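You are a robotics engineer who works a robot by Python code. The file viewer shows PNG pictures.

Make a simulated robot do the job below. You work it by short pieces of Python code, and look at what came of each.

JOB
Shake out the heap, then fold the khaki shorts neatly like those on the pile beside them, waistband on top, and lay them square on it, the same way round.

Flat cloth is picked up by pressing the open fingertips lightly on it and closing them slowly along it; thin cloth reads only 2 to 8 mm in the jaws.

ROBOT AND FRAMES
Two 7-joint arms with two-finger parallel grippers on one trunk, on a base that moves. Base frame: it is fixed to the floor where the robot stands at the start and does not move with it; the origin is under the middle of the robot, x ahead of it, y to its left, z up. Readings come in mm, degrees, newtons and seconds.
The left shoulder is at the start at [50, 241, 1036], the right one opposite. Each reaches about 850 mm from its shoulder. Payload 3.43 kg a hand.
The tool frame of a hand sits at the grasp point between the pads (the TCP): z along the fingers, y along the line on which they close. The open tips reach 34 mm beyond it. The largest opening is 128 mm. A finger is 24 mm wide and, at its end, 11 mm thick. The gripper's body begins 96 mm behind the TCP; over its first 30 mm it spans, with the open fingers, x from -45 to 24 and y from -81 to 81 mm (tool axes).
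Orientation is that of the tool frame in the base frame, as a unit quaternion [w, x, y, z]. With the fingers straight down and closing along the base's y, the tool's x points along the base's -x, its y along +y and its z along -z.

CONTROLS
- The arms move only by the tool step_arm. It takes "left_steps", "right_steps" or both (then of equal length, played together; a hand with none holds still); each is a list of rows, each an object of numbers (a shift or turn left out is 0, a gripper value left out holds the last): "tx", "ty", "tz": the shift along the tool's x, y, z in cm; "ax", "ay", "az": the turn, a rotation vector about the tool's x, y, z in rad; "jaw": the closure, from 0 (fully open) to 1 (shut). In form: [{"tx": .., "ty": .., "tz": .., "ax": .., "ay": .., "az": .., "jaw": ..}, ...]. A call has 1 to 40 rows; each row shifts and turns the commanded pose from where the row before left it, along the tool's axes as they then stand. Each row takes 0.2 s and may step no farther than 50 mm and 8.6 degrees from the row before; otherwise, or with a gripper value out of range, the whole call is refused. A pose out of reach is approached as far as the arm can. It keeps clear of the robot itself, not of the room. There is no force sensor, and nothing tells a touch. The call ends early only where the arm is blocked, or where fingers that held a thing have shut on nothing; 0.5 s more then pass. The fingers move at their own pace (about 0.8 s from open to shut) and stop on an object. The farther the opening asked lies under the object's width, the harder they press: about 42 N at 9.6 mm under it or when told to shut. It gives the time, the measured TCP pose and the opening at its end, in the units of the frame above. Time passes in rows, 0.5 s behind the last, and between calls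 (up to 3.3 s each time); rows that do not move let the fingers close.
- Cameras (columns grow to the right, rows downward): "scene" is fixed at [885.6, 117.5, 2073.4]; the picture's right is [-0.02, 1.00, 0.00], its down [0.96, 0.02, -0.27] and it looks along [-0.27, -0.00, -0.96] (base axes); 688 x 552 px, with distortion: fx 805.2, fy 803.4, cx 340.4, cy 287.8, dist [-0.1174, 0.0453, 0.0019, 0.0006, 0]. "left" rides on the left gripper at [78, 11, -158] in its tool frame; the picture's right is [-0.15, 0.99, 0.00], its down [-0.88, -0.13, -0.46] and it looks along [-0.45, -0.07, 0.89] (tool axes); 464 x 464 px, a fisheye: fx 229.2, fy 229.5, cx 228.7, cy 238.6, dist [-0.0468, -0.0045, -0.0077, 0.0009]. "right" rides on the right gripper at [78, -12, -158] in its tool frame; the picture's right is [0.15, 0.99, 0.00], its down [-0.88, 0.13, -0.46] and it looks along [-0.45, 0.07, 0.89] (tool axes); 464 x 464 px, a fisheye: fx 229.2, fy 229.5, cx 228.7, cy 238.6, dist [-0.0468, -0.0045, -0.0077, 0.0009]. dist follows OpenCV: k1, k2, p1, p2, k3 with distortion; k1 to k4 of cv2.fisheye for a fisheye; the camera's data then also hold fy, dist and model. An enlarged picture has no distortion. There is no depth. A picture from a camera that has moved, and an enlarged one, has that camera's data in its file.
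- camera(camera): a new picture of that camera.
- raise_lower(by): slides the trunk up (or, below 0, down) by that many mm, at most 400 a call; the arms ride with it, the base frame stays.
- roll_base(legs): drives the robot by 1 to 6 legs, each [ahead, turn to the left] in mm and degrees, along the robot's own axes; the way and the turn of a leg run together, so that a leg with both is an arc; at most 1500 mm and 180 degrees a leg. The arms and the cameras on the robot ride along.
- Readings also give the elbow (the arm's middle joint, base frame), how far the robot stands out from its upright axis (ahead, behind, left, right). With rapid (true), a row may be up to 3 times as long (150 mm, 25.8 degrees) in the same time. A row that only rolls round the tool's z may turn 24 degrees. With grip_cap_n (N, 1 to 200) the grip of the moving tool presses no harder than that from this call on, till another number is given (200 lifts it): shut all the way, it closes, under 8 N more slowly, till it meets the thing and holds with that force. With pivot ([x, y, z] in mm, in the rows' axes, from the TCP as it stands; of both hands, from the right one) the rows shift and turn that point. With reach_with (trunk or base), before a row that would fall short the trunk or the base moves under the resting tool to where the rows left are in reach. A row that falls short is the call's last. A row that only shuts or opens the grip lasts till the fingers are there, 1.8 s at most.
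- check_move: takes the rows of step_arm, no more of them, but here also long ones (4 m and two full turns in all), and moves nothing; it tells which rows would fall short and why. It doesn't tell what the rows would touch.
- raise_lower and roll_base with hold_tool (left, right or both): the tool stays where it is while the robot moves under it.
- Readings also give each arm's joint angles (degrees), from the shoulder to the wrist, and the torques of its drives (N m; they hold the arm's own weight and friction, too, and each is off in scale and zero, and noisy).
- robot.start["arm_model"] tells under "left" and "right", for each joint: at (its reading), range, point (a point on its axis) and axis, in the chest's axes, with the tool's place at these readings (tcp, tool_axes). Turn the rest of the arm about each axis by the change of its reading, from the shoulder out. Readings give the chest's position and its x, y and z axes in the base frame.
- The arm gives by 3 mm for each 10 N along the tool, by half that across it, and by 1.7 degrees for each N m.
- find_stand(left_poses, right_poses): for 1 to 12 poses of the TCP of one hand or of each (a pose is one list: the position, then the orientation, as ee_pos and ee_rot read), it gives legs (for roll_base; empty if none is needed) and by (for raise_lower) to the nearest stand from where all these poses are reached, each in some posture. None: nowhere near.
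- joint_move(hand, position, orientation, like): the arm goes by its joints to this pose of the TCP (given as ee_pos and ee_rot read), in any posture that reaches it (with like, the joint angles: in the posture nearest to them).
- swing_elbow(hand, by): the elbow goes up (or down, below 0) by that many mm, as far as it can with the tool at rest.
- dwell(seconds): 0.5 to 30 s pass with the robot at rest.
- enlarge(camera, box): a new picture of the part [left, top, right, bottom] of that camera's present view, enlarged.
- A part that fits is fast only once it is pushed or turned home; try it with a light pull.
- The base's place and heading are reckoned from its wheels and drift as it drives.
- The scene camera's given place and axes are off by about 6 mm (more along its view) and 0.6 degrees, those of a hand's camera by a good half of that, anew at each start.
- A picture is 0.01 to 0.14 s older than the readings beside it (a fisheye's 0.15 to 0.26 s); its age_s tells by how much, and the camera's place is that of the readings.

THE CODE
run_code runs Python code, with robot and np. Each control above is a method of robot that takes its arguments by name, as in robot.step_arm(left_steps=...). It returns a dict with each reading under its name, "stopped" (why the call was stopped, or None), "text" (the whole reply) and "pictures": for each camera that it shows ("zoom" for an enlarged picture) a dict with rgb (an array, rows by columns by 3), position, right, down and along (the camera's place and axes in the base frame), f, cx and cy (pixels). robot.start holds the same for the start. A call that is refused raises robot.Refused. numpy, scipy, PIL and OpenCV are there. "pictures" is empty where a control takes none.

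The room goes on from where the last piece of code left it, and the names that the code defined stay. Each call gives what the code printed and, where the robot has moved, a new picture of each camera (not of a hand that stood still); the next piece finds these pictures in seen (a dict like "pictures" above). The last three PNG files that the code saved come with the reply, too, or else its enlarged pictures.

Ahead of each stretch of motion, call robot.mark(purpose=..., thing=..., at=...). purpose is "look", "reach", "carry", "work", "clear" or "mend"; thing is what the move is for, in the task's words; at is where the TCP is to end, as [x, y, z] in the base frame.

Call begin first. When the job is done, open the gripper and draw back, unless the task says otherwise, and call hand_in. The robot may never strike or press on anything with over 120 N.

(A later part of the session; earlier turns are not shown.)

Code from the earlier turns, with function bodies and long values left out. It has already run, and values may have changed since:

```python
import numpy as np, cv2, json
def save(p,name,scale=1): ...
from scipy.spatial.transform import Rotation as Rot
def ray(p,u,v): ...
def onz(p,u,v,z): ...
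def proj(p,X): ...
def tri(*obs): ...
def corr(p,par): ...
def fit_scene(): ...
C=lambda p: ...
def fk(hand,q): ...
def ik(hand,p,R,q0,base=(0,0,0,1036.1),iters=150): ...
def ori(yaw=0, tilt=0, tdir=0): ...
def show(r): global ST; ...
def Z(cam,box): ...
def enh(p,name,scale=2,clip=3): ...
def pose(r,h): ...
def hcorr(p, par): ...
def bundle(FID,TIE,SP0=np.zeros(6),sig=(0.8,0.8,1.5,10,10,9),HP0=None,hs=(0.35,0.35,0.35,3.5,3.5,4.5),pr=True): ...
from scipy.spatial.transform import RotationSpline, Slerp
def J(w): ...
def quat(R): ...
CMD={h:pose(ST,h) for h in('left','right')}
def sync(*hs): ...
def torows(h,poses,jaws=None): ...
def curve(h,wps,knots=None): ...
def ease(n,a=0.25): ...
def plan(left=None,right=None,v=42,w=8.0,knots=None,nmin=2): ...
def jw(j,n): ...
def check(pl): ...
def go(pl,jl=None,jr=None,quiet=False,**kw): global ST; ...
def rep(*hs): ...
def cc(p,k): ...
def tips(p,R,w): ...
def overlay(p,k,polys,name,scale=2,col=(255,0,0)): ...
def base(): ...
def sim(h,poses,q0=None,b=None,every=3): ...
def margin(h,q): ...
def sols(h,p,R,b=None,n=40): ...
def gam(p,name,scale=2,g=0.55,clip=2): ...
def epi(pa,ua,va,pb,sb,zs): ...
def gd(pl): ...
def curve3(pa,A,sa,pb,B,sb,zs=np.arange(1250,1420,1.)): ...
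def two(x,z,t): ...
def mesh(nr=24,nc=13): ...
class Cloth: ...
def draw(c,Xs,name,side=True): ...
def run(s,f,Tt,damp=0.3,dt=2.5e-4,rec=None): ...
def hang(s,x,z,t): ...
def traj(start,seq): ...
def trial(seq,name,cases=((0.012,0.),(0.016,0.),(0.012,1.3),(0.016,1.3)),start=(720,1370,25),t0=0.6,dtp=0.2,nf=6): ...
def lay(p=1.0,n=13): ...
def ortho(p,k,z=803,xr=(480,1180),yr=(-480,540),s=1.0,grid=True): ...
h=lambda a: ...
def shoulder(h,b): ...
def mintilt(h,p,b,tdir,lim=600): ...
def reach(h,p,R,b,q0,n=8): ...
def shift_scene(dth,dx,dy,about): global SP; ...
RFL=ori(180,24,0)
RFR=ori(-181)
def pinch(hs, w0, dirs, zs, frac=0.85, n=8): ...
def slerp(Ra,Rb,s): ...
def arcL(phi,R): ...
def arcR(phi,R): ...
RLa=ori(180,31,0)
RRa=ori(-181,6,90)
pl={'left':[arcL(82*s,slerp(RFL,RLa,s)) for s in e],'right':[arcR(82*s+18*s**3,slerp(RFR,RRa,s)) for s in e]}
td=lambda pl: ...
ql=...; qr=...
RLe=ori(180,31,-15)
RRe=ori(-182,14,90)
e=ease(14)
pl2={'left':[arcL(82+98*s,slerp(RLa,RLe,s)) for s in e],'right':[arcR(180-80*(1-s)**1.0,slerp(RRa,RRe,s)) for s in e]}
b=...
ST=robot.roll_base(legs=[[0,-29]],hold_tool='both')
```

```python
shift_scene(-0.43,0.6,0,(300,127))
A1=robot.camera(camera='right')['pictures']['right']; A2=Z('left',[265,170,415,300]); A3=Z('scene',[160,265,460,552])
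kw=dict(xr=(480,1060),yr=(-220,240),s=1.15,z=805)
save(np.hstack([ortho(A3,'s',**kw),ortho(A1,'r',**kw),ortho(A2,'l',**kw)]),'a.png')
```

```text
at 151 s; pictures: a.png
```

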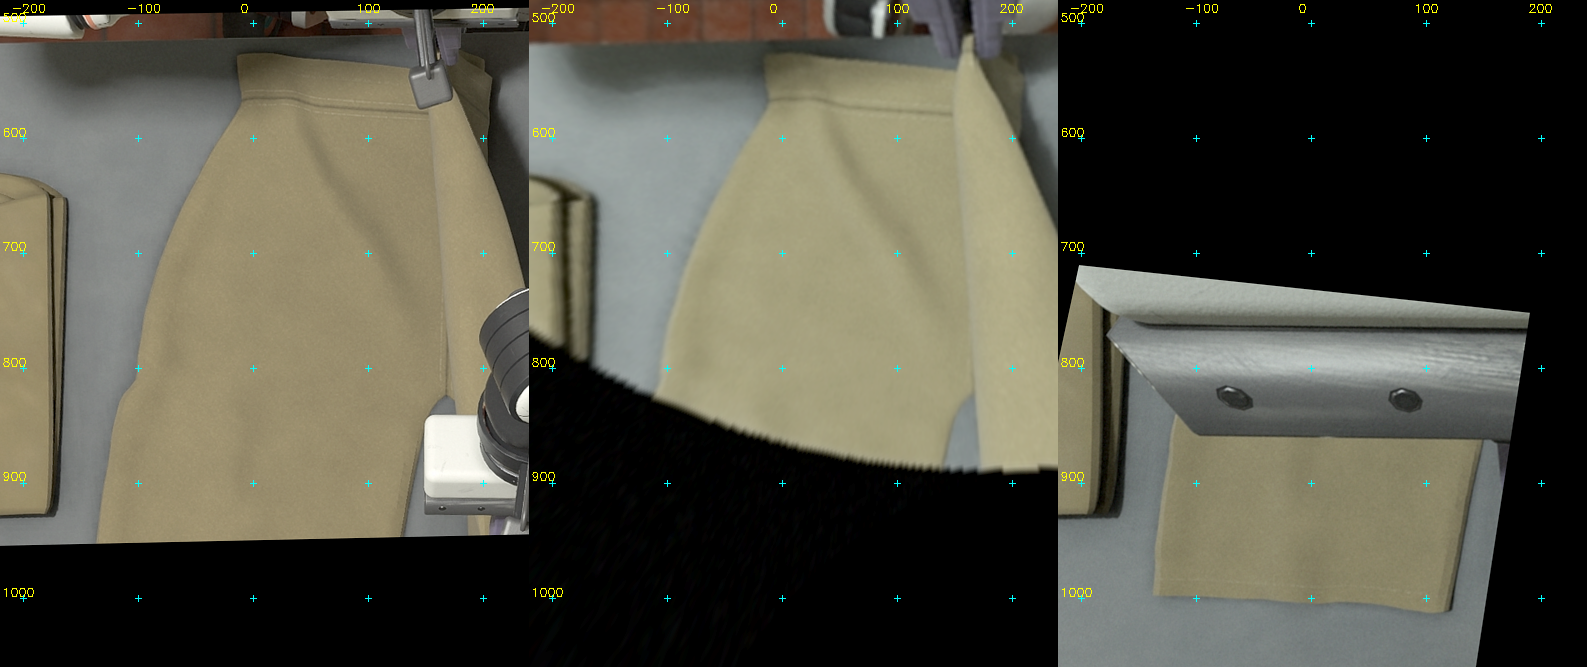

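```python
def arcL(phi,R):
    s=(1-np.cos(np.radians(phi)))/2; y0,y1=419.,-88.; r=(y0-y1)/2
    tip=np.array([973-18*s,y0+(y1-y0)*s,806+12*s+(r-22)*max(0,np.sin(np.radians(phi)))**1.15]); return tip-34*R[:,2],R
def arcR(phi,R):
    s=(1-np.cos(np.radians(phi)))/2; y0,y1=327.,32.; r=(y0-y1)/2
    tip=np.array([569-13*s,y0+(y1-y0)*s,803+12*s+(r-16)*max(0,np.sin(np.radians(phi)))**1.15]); return tip-34*R[:,2],R
RLe=ori(179,32,-17); RRe=ori(-182,14,90)
e=ease(15); pl2={'left':[arcL(82+98*s,slerp(CMD['left'][1],RLe,s)) for s in e],'right':[arcR(100+80*s,slerp(CMD['right'][1],RRe,s)) for s in e]}
print(td(pl2)); r=check(pl2)
if 'every row is in reach' in r['text']:
    go(pl2)
    B1=Z('scene',[160,265,460,552]); B0=robot.camera(camera='left')['pictures']['left']; B2=robot.camera(camera='right')['pictures']['right']
    save(np.hstack([ortho(B1,'s',**kw),ortho(B2,'r',**kw),ortho(B0,'l',**kw)]),'a.png')
```

```text
[418, 418, 418, 417, 417, 416, 416, 416, 415, 416, 416, 416, 416, 416, 416]
15 rows; every row is in reach
left pos [937.2 -83.3 847.6] err [-0.6 -0.6  0.8] aerr 0.3 w 3.1 q [78.0, -9.0, -110.4, 38.9, -113.5, 50.3, 79.3] elbow [679.0, 200.0, 1152.0]
right pos [556.   23.6 848.1] err [ 0.  -0.2  0.1] aerr 0.3 w 4.5 q [68.6, 30.5, -99.7, 124.2, -115.0, 70.3, 82.4] elbow [490.0, -324.0, 1117.0]
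t 154.0 chest [299.3, 126.9, 1221.5] base [301.4, 127.2, -15.9]
at 154 s; pictures: scene, right, left, a.png
```

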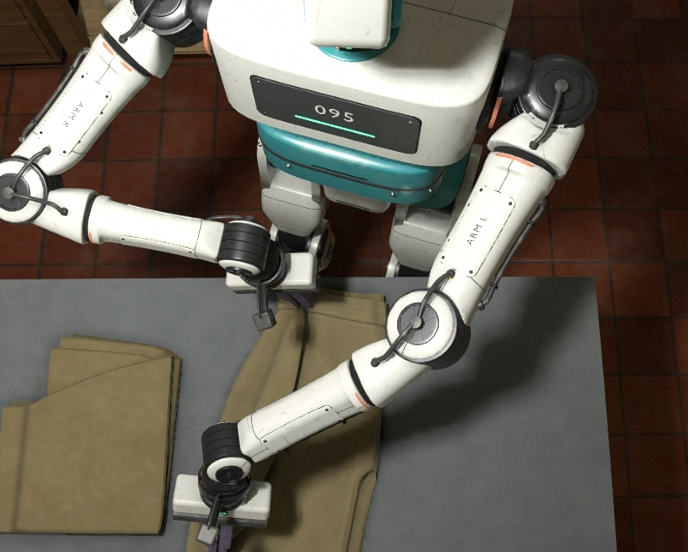

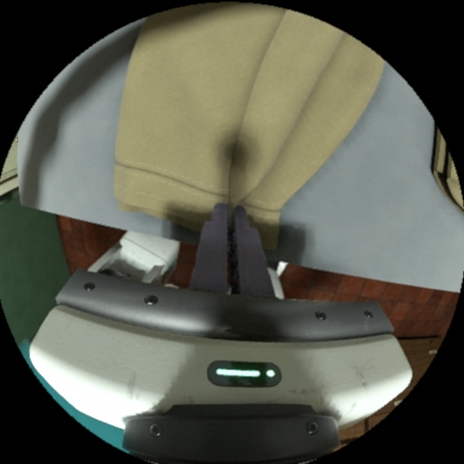

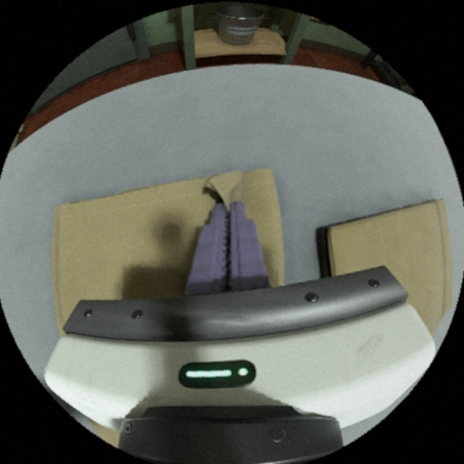

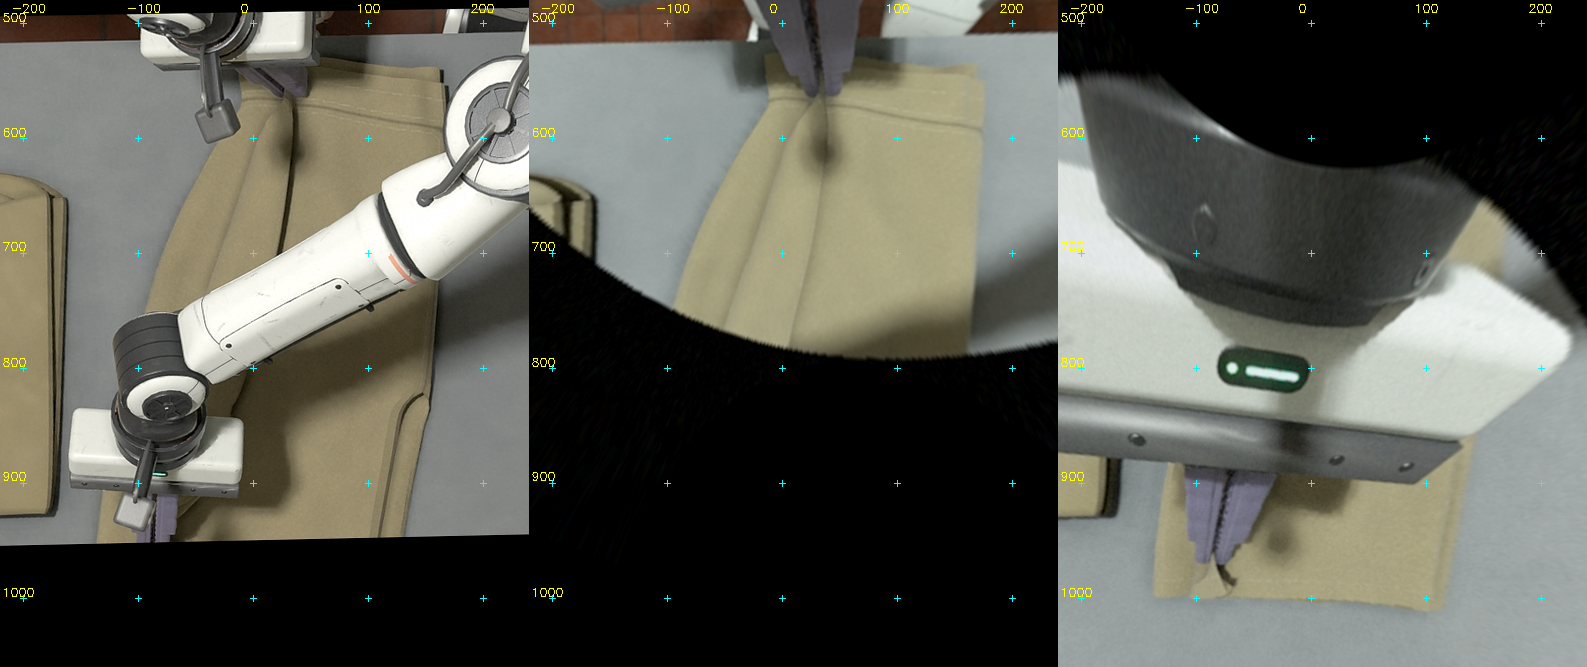

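```python
robot.mark(purpose='clear',thing='khaki shorts, folded leg on leg',at=[880,-80,930])
pLx,RLx=CMD['left']; pRx,RRx=CMD['right']
pl={'left':[(pLx+d,RLx) for d in np.array([[0,0,1],[0,-6,5],[-2,-14,12],[-8,-20,28],[-22,-18,52],[-42,-8,76],[-56,0,90]],float)],
    'right':[(pRx+d,RRx) for d in np.array([[0,0,1],[0,-1,4],[0,-3,12],[0,-8,30],[0,-14,55],[0,-18,78],[0,-20,90]],float)]}
r=check(pl)
if 'every row is in reach' in r['text']:
    go(pl,jl=[J(25),J(45)]+[J(56)]*5,jr=[J(30),J(56)]+[J(64)]*5)
```

```text
7 rows; every row is in reach
left pos [881.6 -82.2 936.8] err [-0.2  0.5 -0. ] aerr 0.1 w 56.3 q [92.0, -1.1, -110.3, 67.4, -113.2, 61.8, 94.7] elbow [705.0, 237.0, 1225.0]
right pos [555.3   3.5 938.2] err [-0.7 -0.3  0.2] aerr 0.2 w 64.4 q [79.2, 35.3, -91.7, 131.6, -99.6, 76.1, 82.4] elbow [487.0, -346.0, 1172.0]
t 155.9 chest [299.4, 126.9, 1221.5] base [301.4, 127.2, -15.9]
at 156 s; pictures: scene, right, left
```

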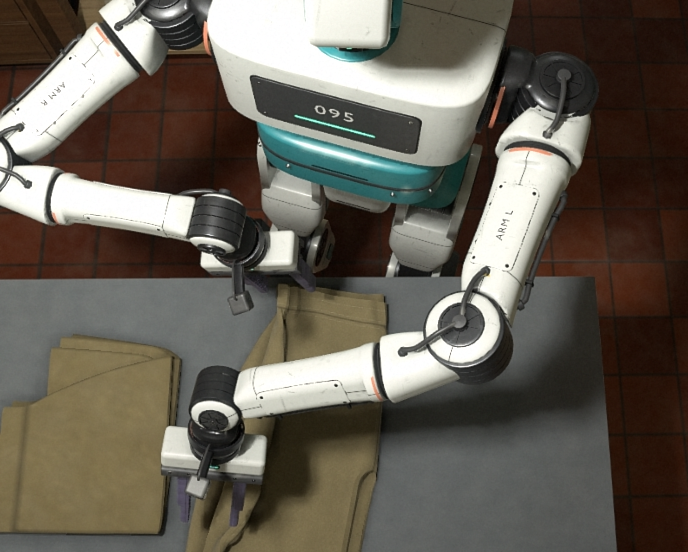

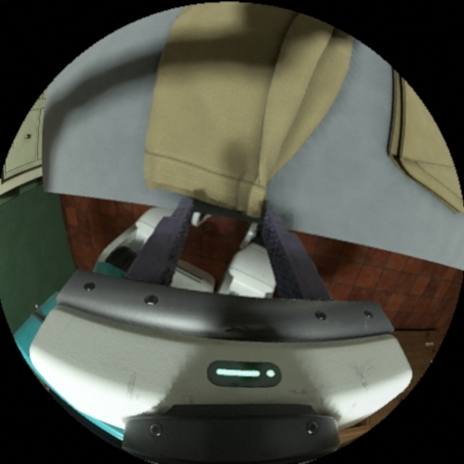

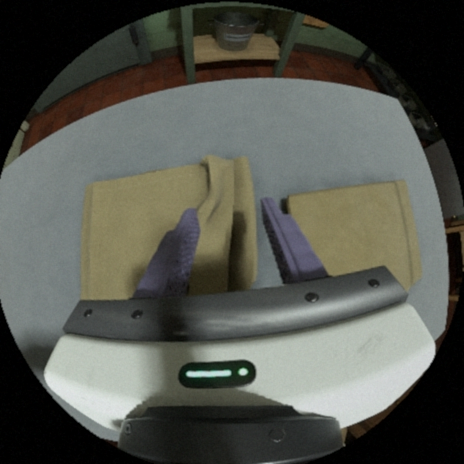

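```python
B0=dict(seen); B1=Z('scene',[160,265,460,552]); B3=Z('right',[215,30,355,230]); B4=Z('left',[140,130,300,290])
kw=dict(xr=(480,1060),yr=(-220,240),s=1.15,z=812)
save(np.hstack([ortho(B1,'s',**kw),ortho(B0['right'],'r',**kw),ortho(B0['left'],'l',**kw)]),'a.png')
gam(B3,'b3.png',2,0.8); gam(B4,'b4.png',2,0.8)
```

```text
at 156 s; pictures: a.png, b3.png, b4.png
```

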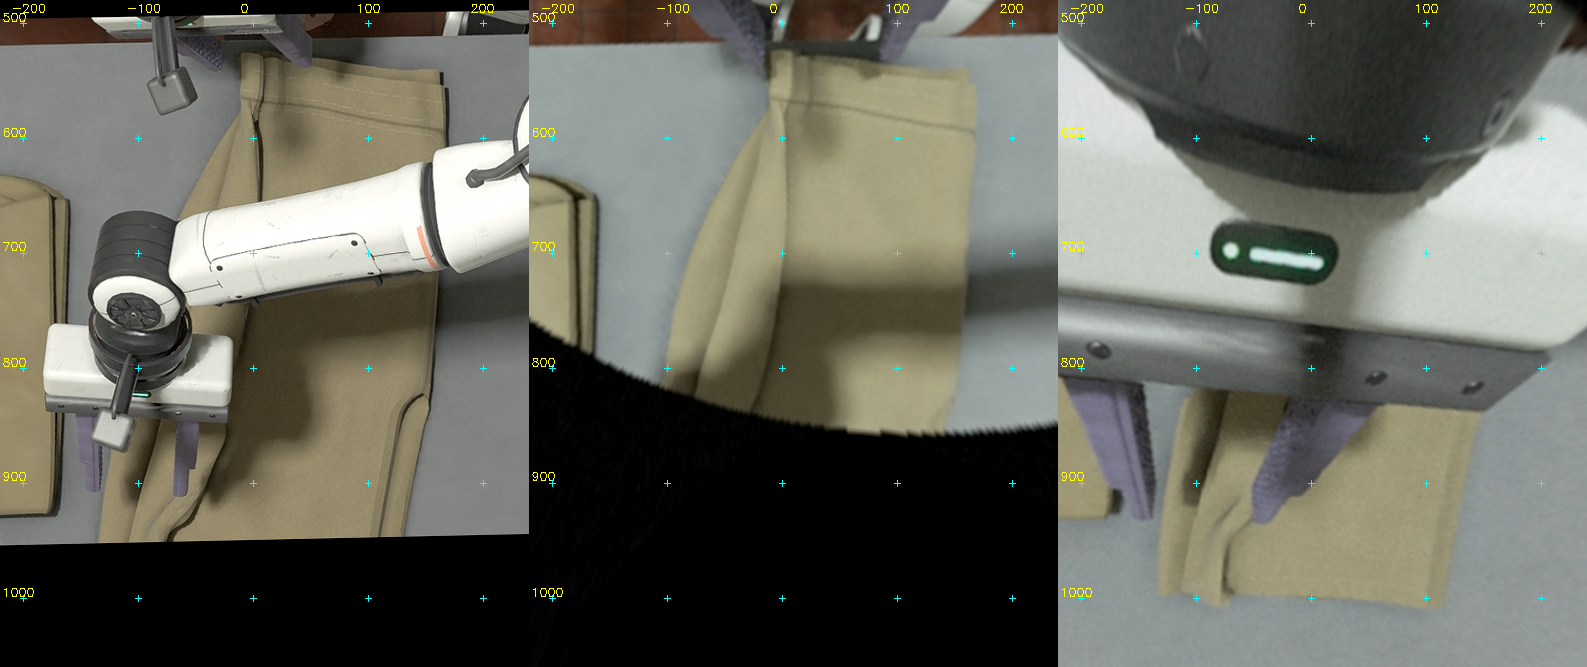

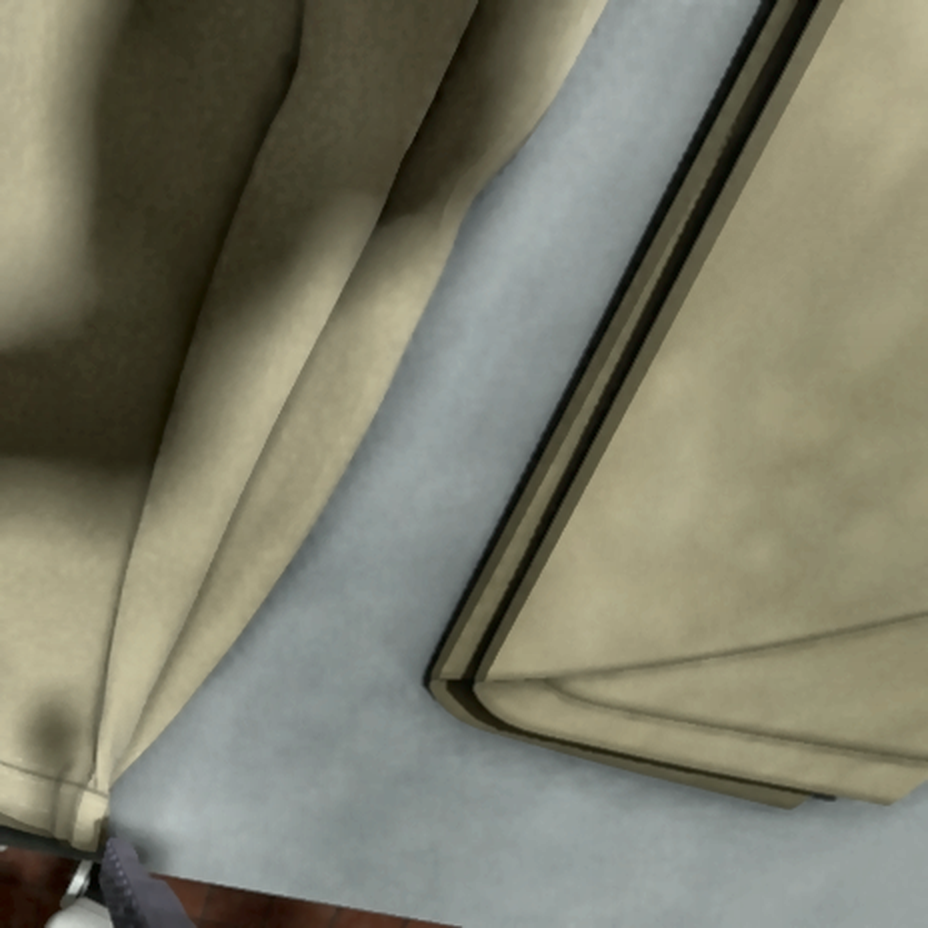

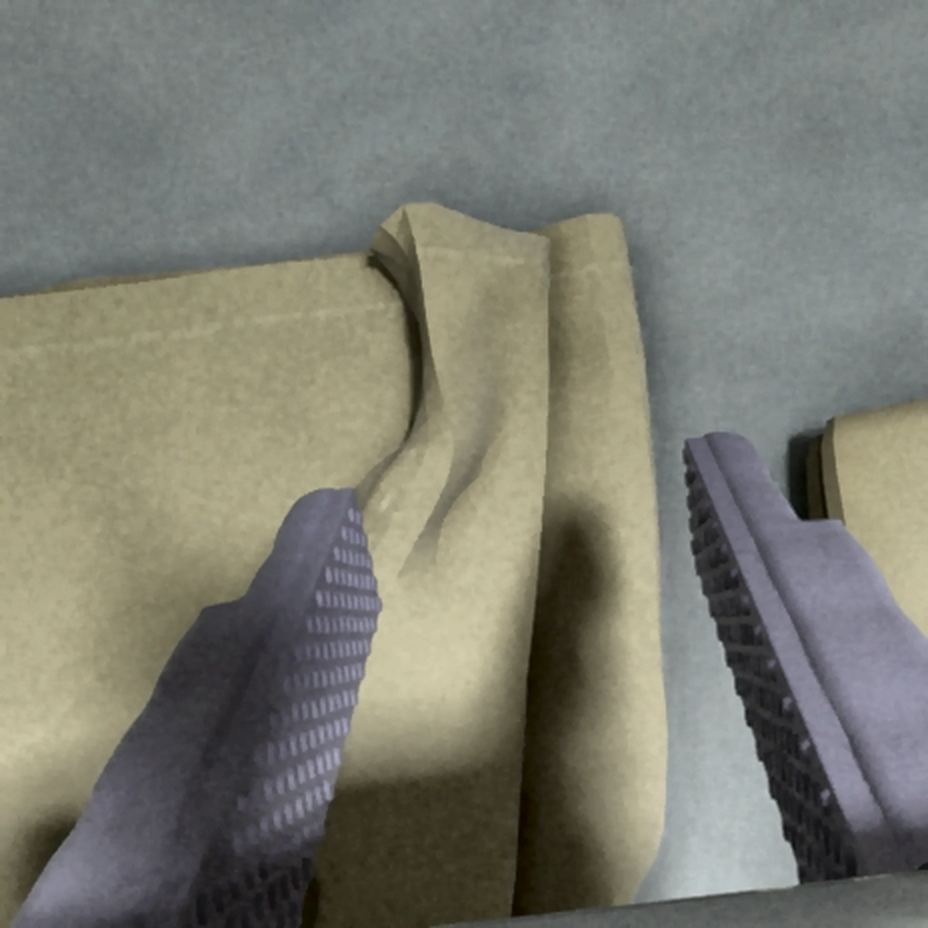

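```python
robot.mark(purpose='mend',thing='turned-back side edge of the khaki shorts',at=[780,-105,856])
dv=np.array([-0.21,-0.978,0]); c0=np.array([800,-12.5,0])-dv*24
Rs=ori(78,3,-100); Rs2=ori(78,10,-75)
pl=plan(left=[(c0+[10,-5,905],ori(100,10,-60)),(c0+[0,0,843],Rs)],v=35); r=check(pl); _=sim('left',pl['left'],every=5)
n=len(pl['left'])
if 'every row is in reach' in r['text']:
    go(pl,jl=np.linspace(J(60),J(118),n))
    C1_=Z('left',[90,130,370,330]); gam(C1_,'c1.png',2,0.8)
```

```text
17 rows; every row is in reach
0 [92.0, -0.0, -110.0, 69.0, -113.0, 62.0, 93.0] e0.2
5 [95.0, 12.0, -111.0, 82.0, -104.0, 57.0, 60.0] e0.1
10 [94.0, 15.0, -110.0, 82.0, -90.0, 60.0, 12.0] e0.1
15 [86.0, 9.0, -111.0, 69.0, -84.0, 65.0, -25.0] e0.0
16 [86.0, 9.0, -111.0, 68.0, -84.0, 65.0, -27.0] e0.3
left pos [805.2  11.8 842.3] err [ 0.2  0.8 -0.7] aerr 0.4 w 118.6 q [85.2, 9.0, -110.9, 68.2, -84.8, 65.2, -27.4] elbow [717.0, 290.0, 1188.0]
t 159.7 chest [299.5, 127.0, 1221.4] base [301.4, 127.2, -15.9]
at 160 s; pictures: scene, left, c1.png
```

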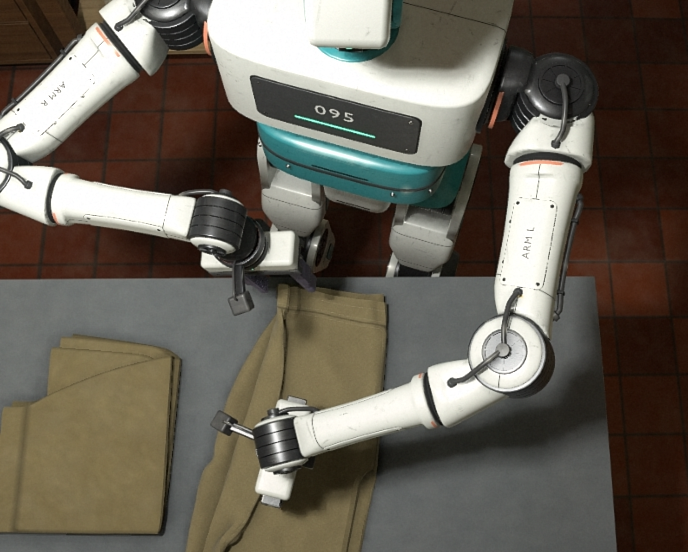

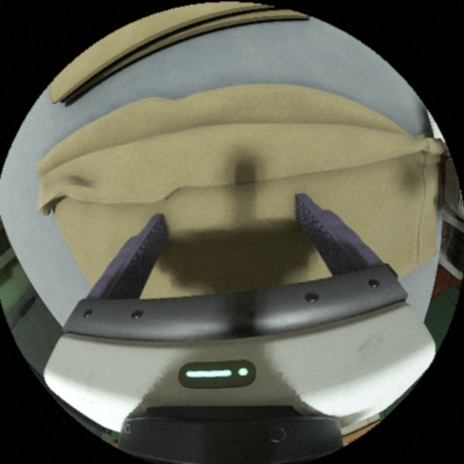

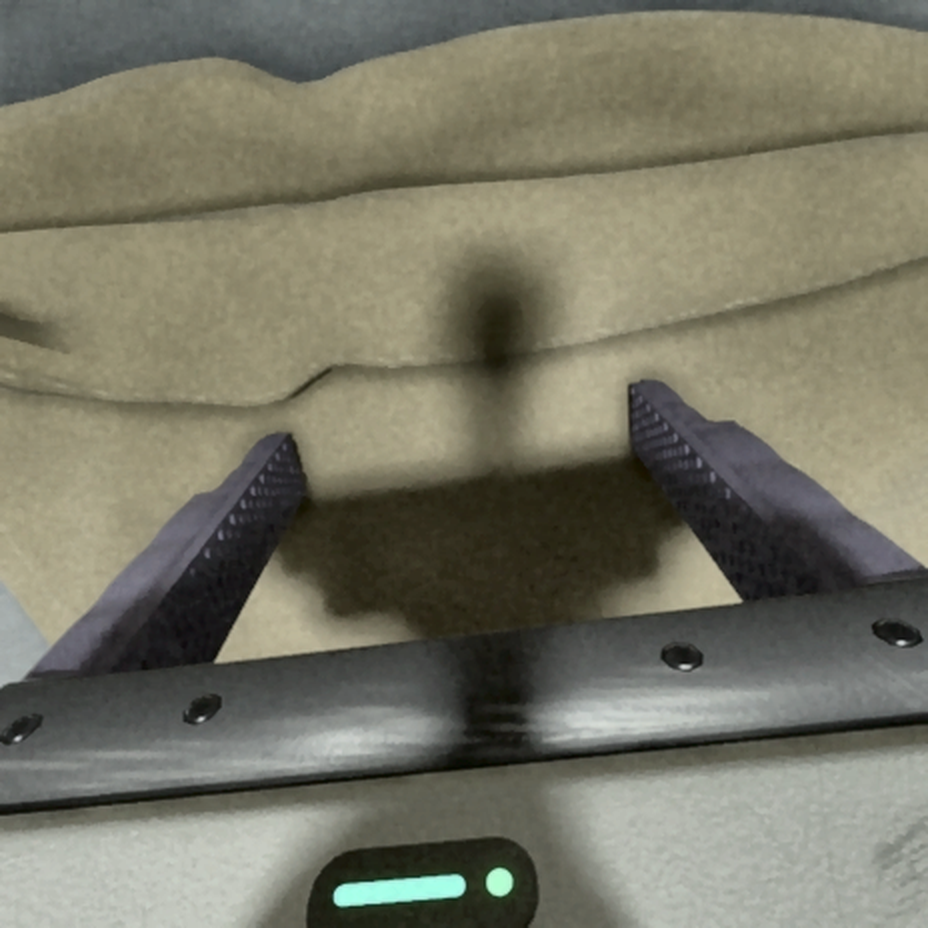

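```python
pl=plan(left=[(c0+dv*45+[0,0,842],Rs),(c0+dv*85+[0,0,847],ori(78,6,-85)),(c0+dv*122+[0,0,857],Rs2),(c0+dv*135+[0,0,885],Rs2)],v=18); r=check(pl)
if 'every row is in reach' in r['text']: go(pl)
```

```text
12 rows; every row is in reach
left pos [ 776.1 -121.2  884.7] err [-0.6 -0.1 -0.3] aerr 0.4 w 118.6 q [85.6, -9.1, -106.1, 53.1, -84.8, 65.3, -24.0] elbow [685.0, 197.0, 1193.0]
t 162.6 chest [299.5, 126.9, 1221.4] base [301.4, 127.2, -15.9]
at 163 s; pictures: scene, left
```

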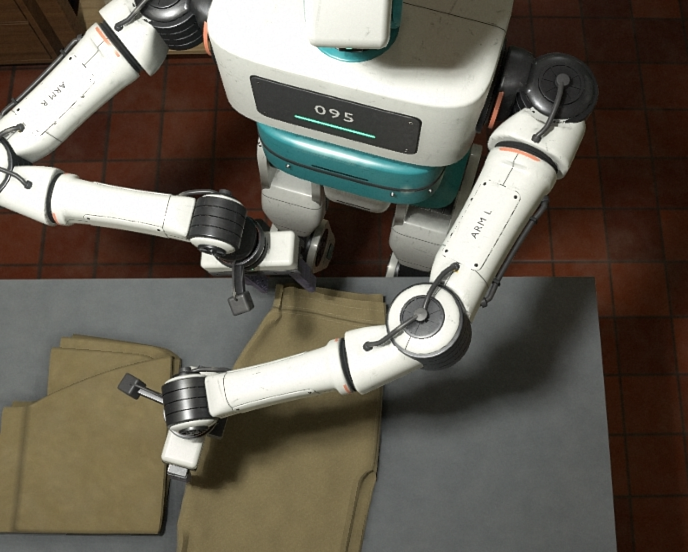

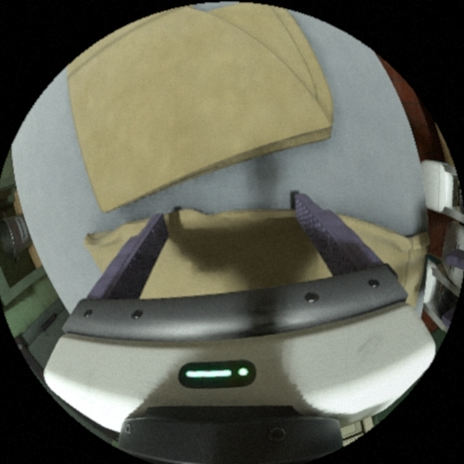

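```python
B0={'left':seen['left'],'right':robot.camera(camera='right')['pictures']['right']}; B1=Z('scene',[150,265,450,552]); B3=Z('right',[130,120,300,240]); B4=Z('left',[70,170,230,330])
kw=dict(xr=(480,1060),yr=(-220,240),s=1.15,z=808)
save(np.hstack([ortho(B1,'s',**kw),ortho(B0['right'],'r',**kw),ortho(B0['left'],'l',**kw)]),'a.png')
gam(B3,'b3.png',2,0.8); gam(B4,'b4.png',2,0.8)
```

```text
at 163 s; pictures: a.png, b3.png, b4.png
```

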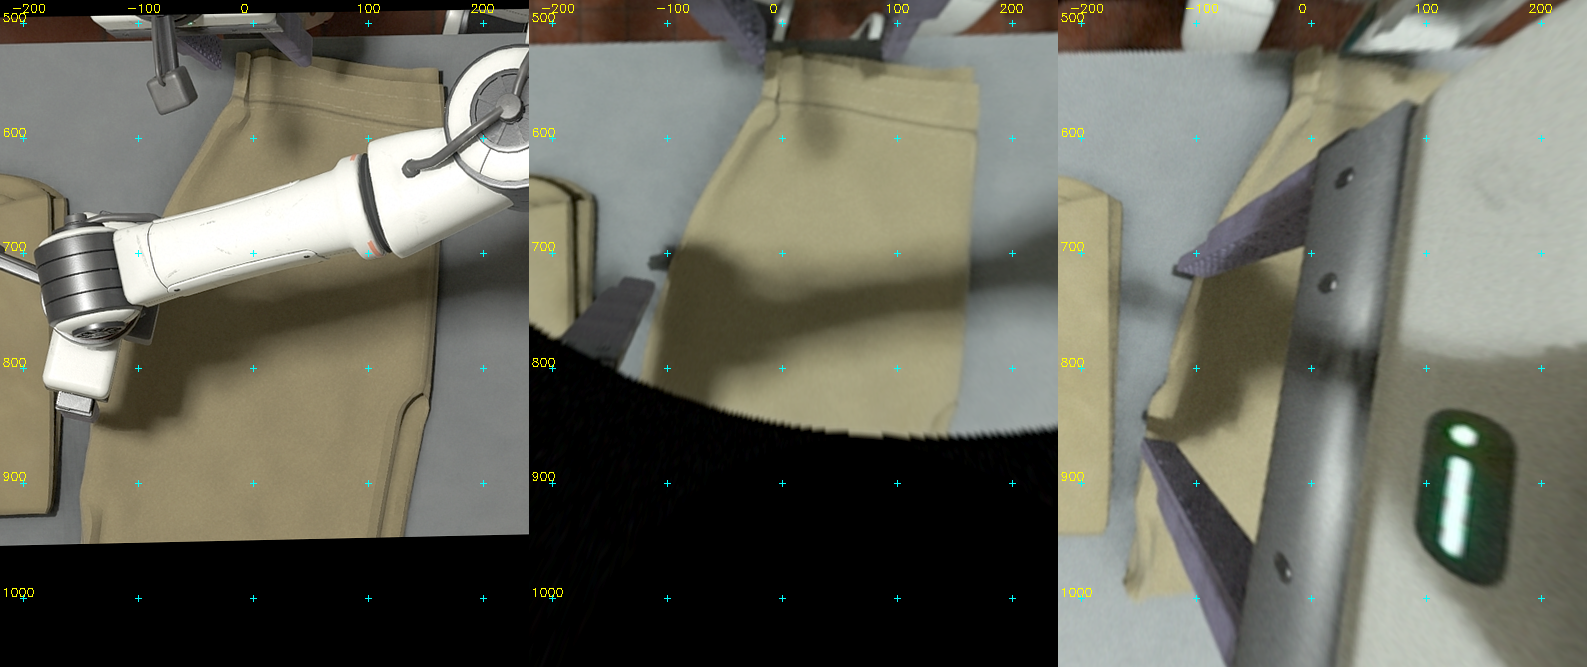

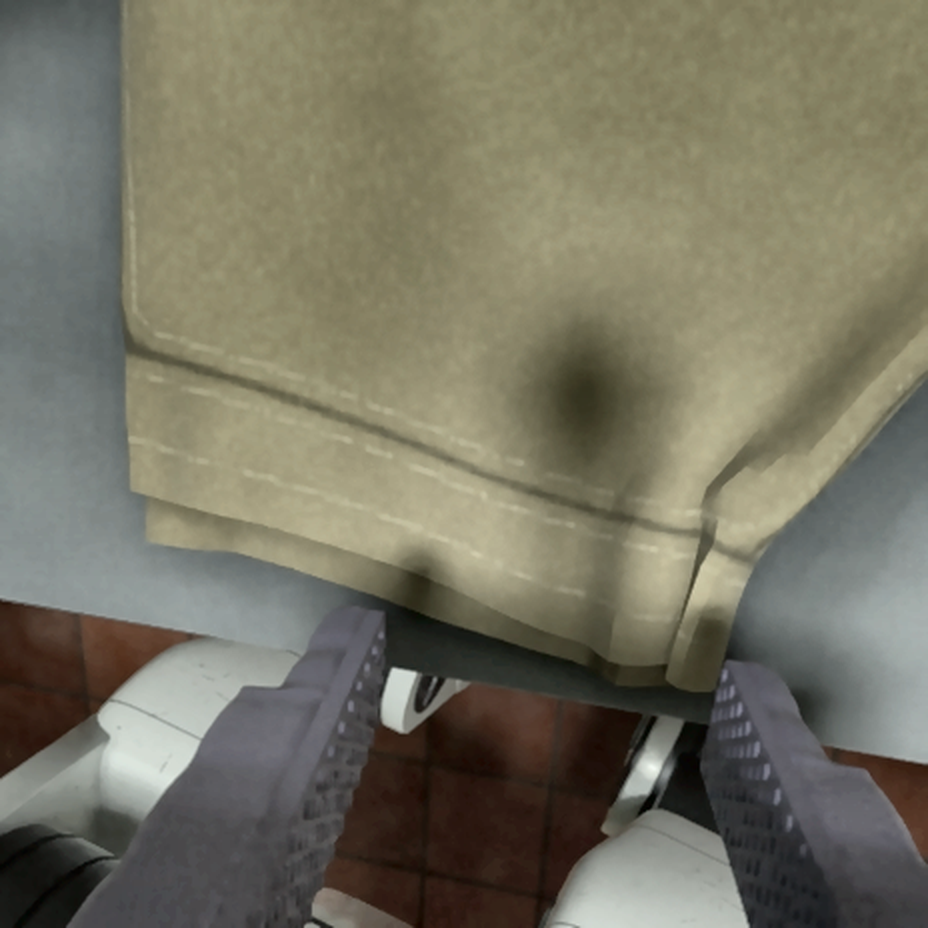

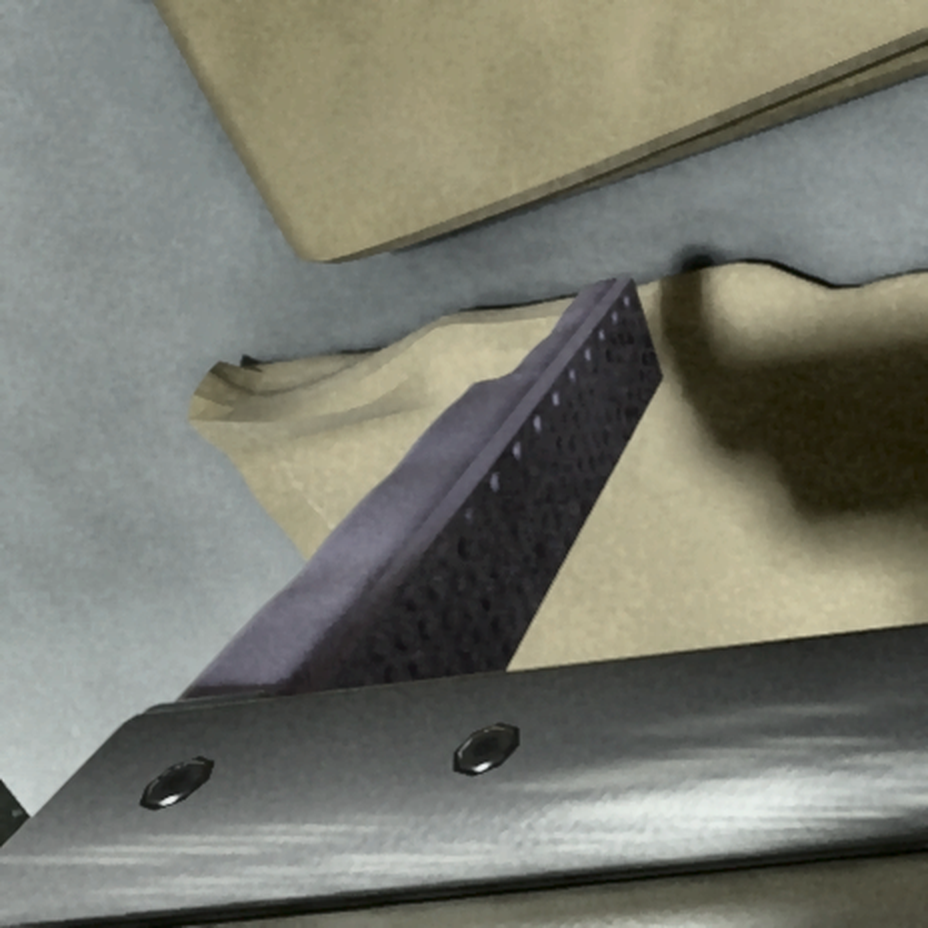

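```python
def rotx(a): return Rot.from_euler('x',a,degrees=True).as_matrix()
def roty(a): return Rot.from_euler('y',a,degrees=True).as_matrix()
def rotz(a): return Rot.from_euler('z',a,degrees=True).as_matrix()
def f2ori(h,tilt,lean,yaw=-3.5):
    # closing along x; tips leaned inward by lean, then forward by tilt
    return rotz(yaw)@roty(-tilt)@(rotx(-lean)@ori(90) if h=='left' else rotx(lean)@ori(-90))
print(np.round(f2ori('left',8,10),2).tolist(), np.round(f2ori('right',8,10),2).tolist())
for lean in (6,10,14):
  for tilt in (8,16):
    Rl=f2ori('left',tilt,lean); Rr=f2ori('right',tilt,lean)
    tl=np.array([560,146,803.]); tr=np.array([546,6,803.])
    pl=plan(left=[(tl-100*Rl[:,2]+[10,0,0],Rl),(tl-34*Rl[:,2],Rl)],right=[(tr-100*Rr[:,2]+[10,0,0],Rr),(tr-34*Rr[:,2],Rr)],knots=[0,.8,1])
    print(lean,tilt,end=' '); r=check(pl)
_=sim('left',pl['left'],every=20); _=sim('right',pl['right'],every=20)
```

```text
[[-0.08, -0.99, 0.13], [-0.98, 0.06, -0.18], [0.17, -0.14, -0.98]] [[0.04, 0.99, 0.15], [0.98, -0.06, 0.16], [0.17, 0.14, -0.98]]
6 8 20 rows; left hand would fall short: row 13, 14 (row 13: joint 4 at its end (1 is at the shoulder); short by 5.0 mm and 0.0 degrees; another posture of the arm reaches the last pose; with reach_with the robot looks for a place from which the rows are in reach)
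6 16 20 rows; left hand would fall short: row 6, 7 (row 6: the arm would meet the other arm; short by 40.0 mm and 1.0 degrees; no clear posture reaches the last pose from here; it does with the base -100.0 mm ahead and 0.0 to the left; it does with the tool turned by [-9.0, 11.0, -4.0] degrees about the base axes; with reach_with the robot looks for a place from which the rows are in reach)
10 8 20 rows; left hand would fall short: row 12, 13, 14 (row 12: joint 4 at its end (1 is at the shoulder); short by 6.0 mm and 0.0 degrees; another posture of the arm reaches the last pose; with reach_with the robot looks for a place from which the rows are in reach)
10 16 20 rows; left hand would fall short: row 11, 12, 13, 14 (row 11: joint 4 at its end (1 is at the shoulder); short by 11.0 mm and 1.0 degrees; no clear posture reaches the last pose from here; it does with the base -100.0 mm ahead and 0.0 to the left; it does with the tool turned by [-9.0, 11.0, -5.0] degrees about the base axes; with reach_with the robot looks for a place from which the rows are in reach)
right hand would fall short: row 13, 15 (row 13: joint 4 at its end (1 is at the shoulder); short by 5.0 mm and 7.0 degrees; another posture of the arm reaches the last pose; with reach_with the robot looks for a place from which the rows are in reach)
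14 8 20 rows; left hand would fall short: row 12, 13, 14 (row 12: joint 4 at its end (1 is at the shoulder); short by 16.0 mm and 1.0 degrees; another posture of the arm reaches the last pose; with reach_with the robot looks for a place from which the rows are in reach)
14 16 21 rows; left hand would fall short: row 11, 12, 13, 14, 15 (row 11: joint 4 at its end (1 is at the shoulder); short by 11.0 mm and 1.0 degrees; no clear posture reaches the last pose from here; it does with the base -100.0 mm ahead and 0.0 to the left; it does with the tool turned by [-9.0, 11.0, -5.0] degrees about the base axes; with reach_with the robot looks for a place from which the rows are in reach)
right hand would fall short: row 12, 13, 15 (row 12: joint 4 at its end (1 is at the shoulder); short by 5.0 mm and 7.0 degrees; another posture of the arm reaches the last pose; with reach_with the robot looks for a place from which the rows are in reach)
0 [87.0, -6.0, -107.0, 60.0, -86.0, 64.0, -20.0] e0.1
20 [52.0, 39.0, -106.0, 142.0, -159.0, 87.0, 28.0] e10.4
0 [79.0, 35.0, -92.0, 132.0, -100.0, 76.0, 81.0] e0.1
20 [73.0, 35.0, -118.0, 137.0, -147.0, 66.0, 12.0] e0.1
at 163 s; pictures: scene
```

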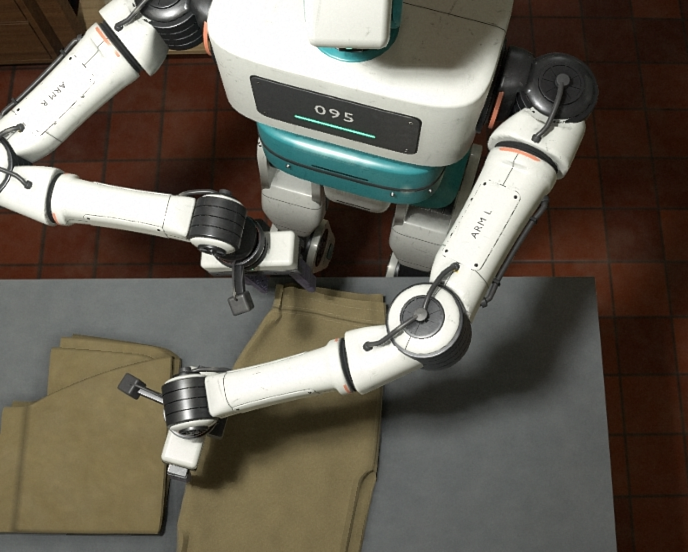

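```python
robot.mark(purpose='reach',thing='waistband of the khaki shorts, both ends',at=[556,150,836])
ST=robot.roll_base(legs=[[0,15]]); print(ST['stopped']); sync(); rep()
```

```text
None
left pos [823.3   8.6 884.9] err [0. 0. 0.] aerr 0.0 w 118.6 q [85.6, -9.0, -106.1, 53.3, -84.8, 65.3, -23.9] elbow [655.0, 294.0, 1193.0]
right pos [578.4  73.2 938.1] err [0. 0. 0.] aerr 0.0 w 64.4 q [79.2, 35.1, -91.7, 131.5, -99.5, 76.2, 82.4] elbow [602.0, -282.0, 1171.0]
t 163.9 chest [299.4, 126.4, 1221.5] base [302.6, 128.6, -1.2]
at 164 s; pictures: scene, right, left
```

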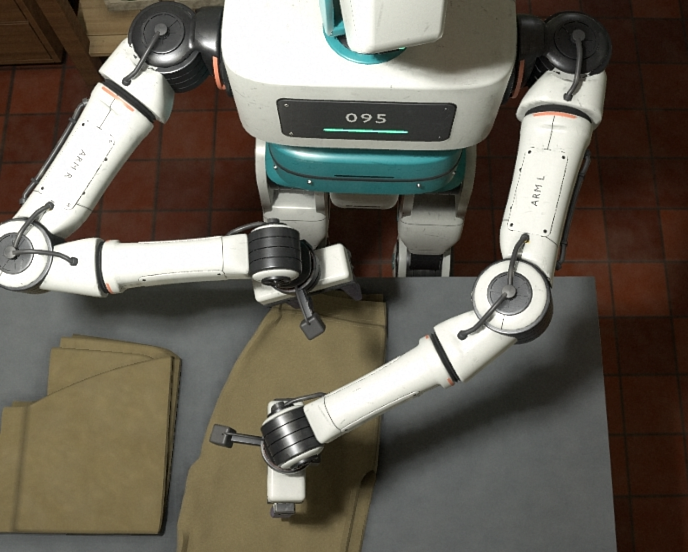

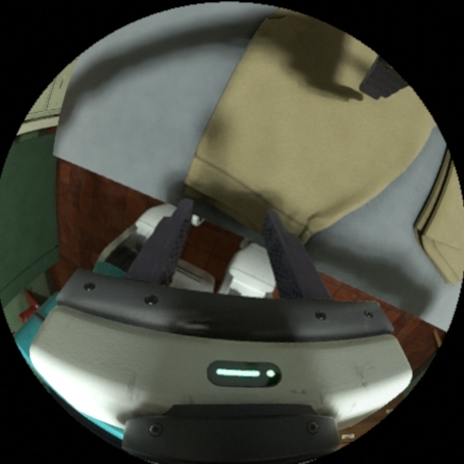

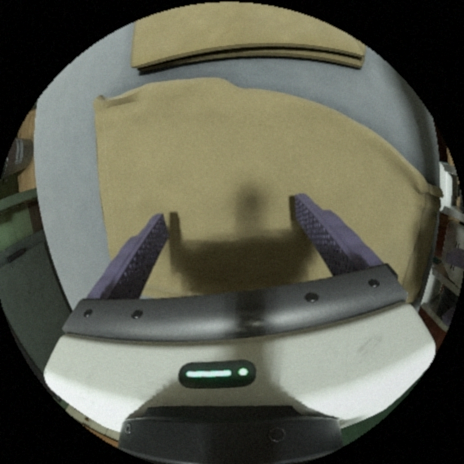

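```python
shift_scene(0.2,0,0,(300,127))
B0=dict(seen); B1=Z('scene',[150,265,450,552])
kw=dict(xr=(480,1060),yr=(-220,240),s=1.15,z=807)
save(np.hstack([ortho(B1,'s',**kw),ortho(B0['right'],'r',**kw),ortho(B0['left'],'l',**kw)]),'a.png')
B4=Z('left',[75,65,175,165]); gam(B4,'b4.png',2,0.8)
```

```text
at 164 s; pictures: a.png, b4.png
```

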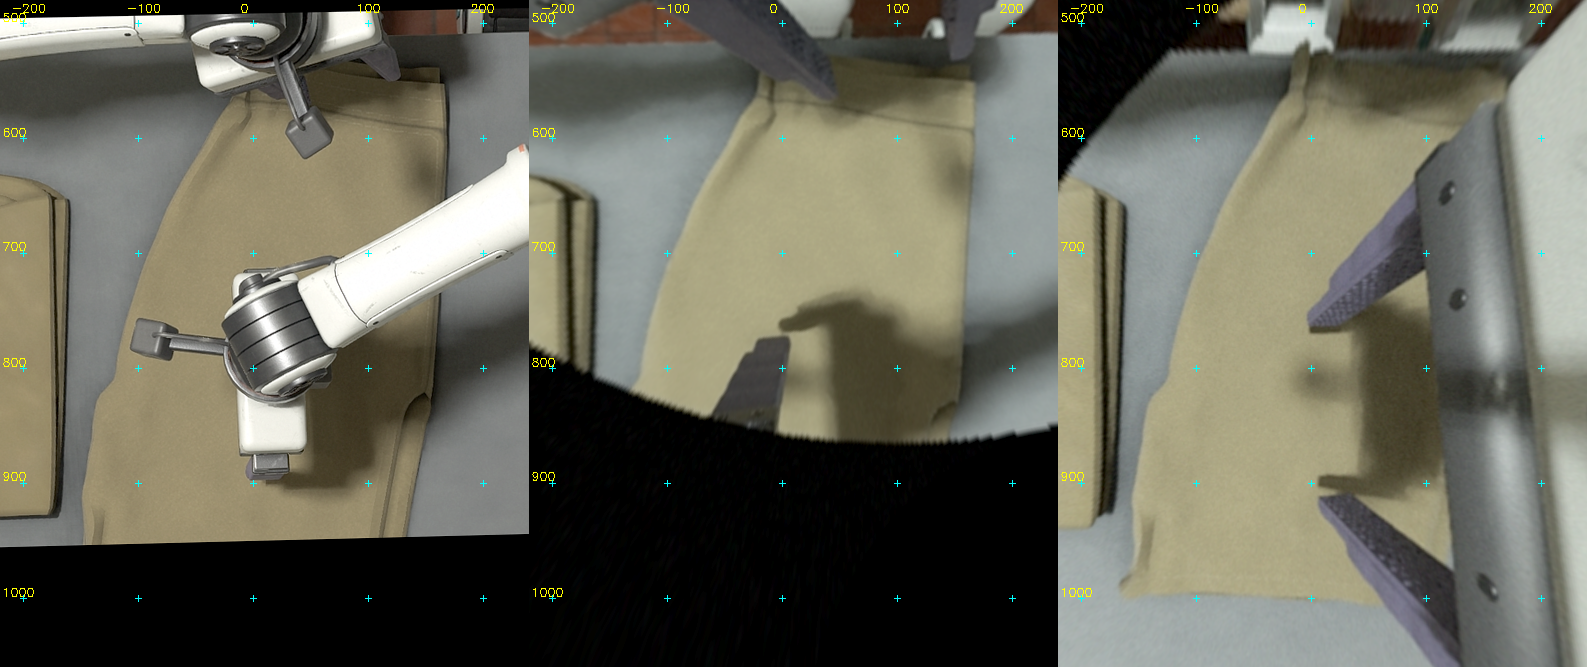

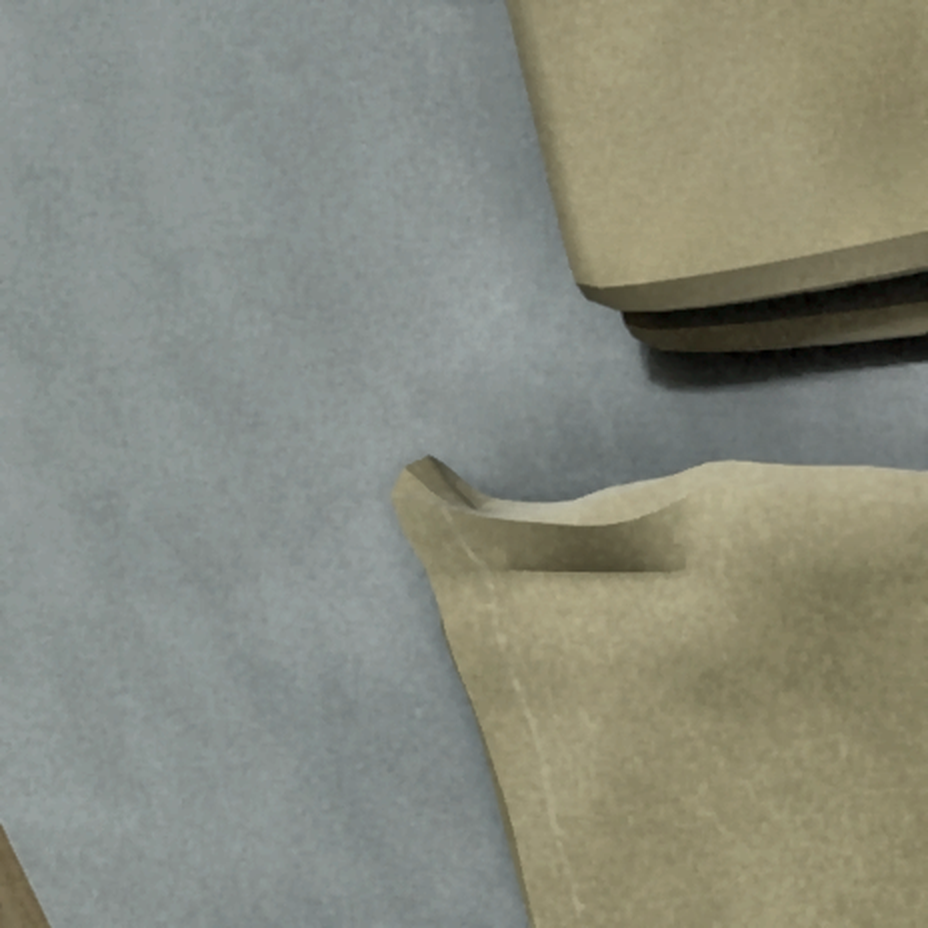

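```python
Rl=f2ori('left',8,8,-3.5); Rr=f2ori('right',8,9,-3.5)
tl=np.array([558,148,835.]); tr=np.array([545,5,835.])
pl=plan(left=[([690,150,905],f2ori('left',8,6,-3.5)),(tl-34*Rl[:,2],Rl)],right=[([565,-5,915],f2ori('right',5,9,-40)),(tr-34*Rr[:,2],Rr)],knots=[0,.55,1],v=35)
r=check(pl); _=sim('left',pl['left'],every=20); _=sim('right',pl['right'],every=20); n=len(pl['left'])
if 'every row is in reach' in r['text']:
    go(pl,jl=np.linspace(J(110),J(48),n),jr=J(48))
    D1=Z('left',[160,140,300,280]); D2=Z('right',[160,140,300,280])
    tp=tips(np.array([558,148,805.])-34*Rl[:,2],Rl,48)+tips(np.array([545,5,805.])-34*Rr[:,2],Rr,48)
    overlay(D1,'l',tp,'d1.png'); overlay(D2,'r',tp,'d2.png')
```

```text
15 rows; right hand would fall short: row 8, 10 (row 8: joint 4 at its end (1 is at the shoulder); short by 7.0 mm and 6.0 degrees; the last pose is in reach with the trunk moved by -300.0 mm; with reach_with the robot looks for a place from which the rows are in reach)
0 [87.0, -6.0, -106.0, 58.0, -85.0, 65.0, -22.0] e0.0
14 [90.0, 16.0, -119.0, 134.0, -123.0, 66.0, 33.0] e0.3
0 [80.0, 36.0, -92.0, 132.0, -100.0, 77.0, 81.0] e0.1
14 [79.0, 42.0, -114.0, 142.0, -128.0, 72.0, 19.0] e14.6
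at 164 s; pictures: scene
```

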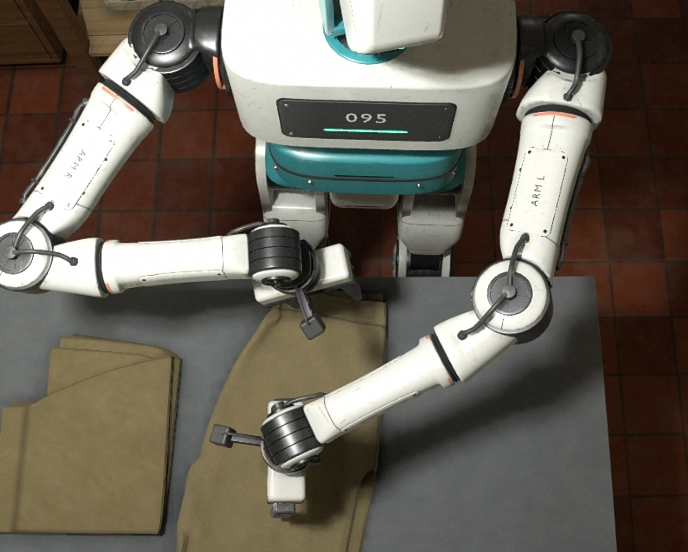

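```python
for ll,lr in ((14,2),(12,3),(15,0)):
    Rl=f2ori('left',8,ll,-3.5); Rr=f2ori('right',7,lr,-3.5)
    tl=np.array([558,147,826.]); tr=np.array([545,4,826.])
    pl=plan(left=[([690,160,900],f2ori('left',8,8,-3.5)),(tl-34*Rl[:,2],Rl)],right=[([572,25,895],f2ori('right',3,3,-35)),(tr-34*Rr[:,2],Rr)],knots=[0,.55,1],v=35)
    r=check(pl); _=sim('right',pl['right'],every=20); n=len(pl['left'])
    if 'every row is in reach' in r['text']: break
if 'every row is in reach' in r['text']:
    go(pl,jl=np.linspace(J(110),J(48),n),jr=J(48))
    D1=Z('left',[160,140,300,280]); D2=Z('right',[160,140,300,280])
    tp=tips(np.array([558,147,806.])-34*Rl[:,2],Rl,48)+tips(np.array([545,4,805.])-34*Rr[:,2],Rr,48)
    overlay(D1,'l',tp,'d1.png'); overlay(D2,'r',tp,'d2.png')
```

```text
15 rows; every row is in reach
0 [79.0, 35.0, -92.0, 132.0, -100.0, 76.0, 81.0] e0.1
14 [81.0, 34.0, -117.0, 142.0, -128.0, 78.0, 27.0] e0.1
left pos [553.5 156.1 858.6] err [-0.4  0.6 -0.1] aerr 0.3 w 48.3 q [85.7, 23.5, -120.1, 136.0, -131.4, 63.2, 30.0] elbow [646.0, 469.0, 1189.0]
right pos [541.2   2.9 859.4] err [ 0.4 -0.2 -0.3] aerr 0.2 w 48.3 q [80.8, 34.2, -116.6, 141.8, -127.7, 78.7, 26.5] elbow [603.0, -280.0, 1169.0]
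t 167.4 chest [299.5, 126.8, 1220.7] base [302.6, 128.7, -1.2]
at 167 s; pictures: scene, right, left, d1.png, d2.png
```

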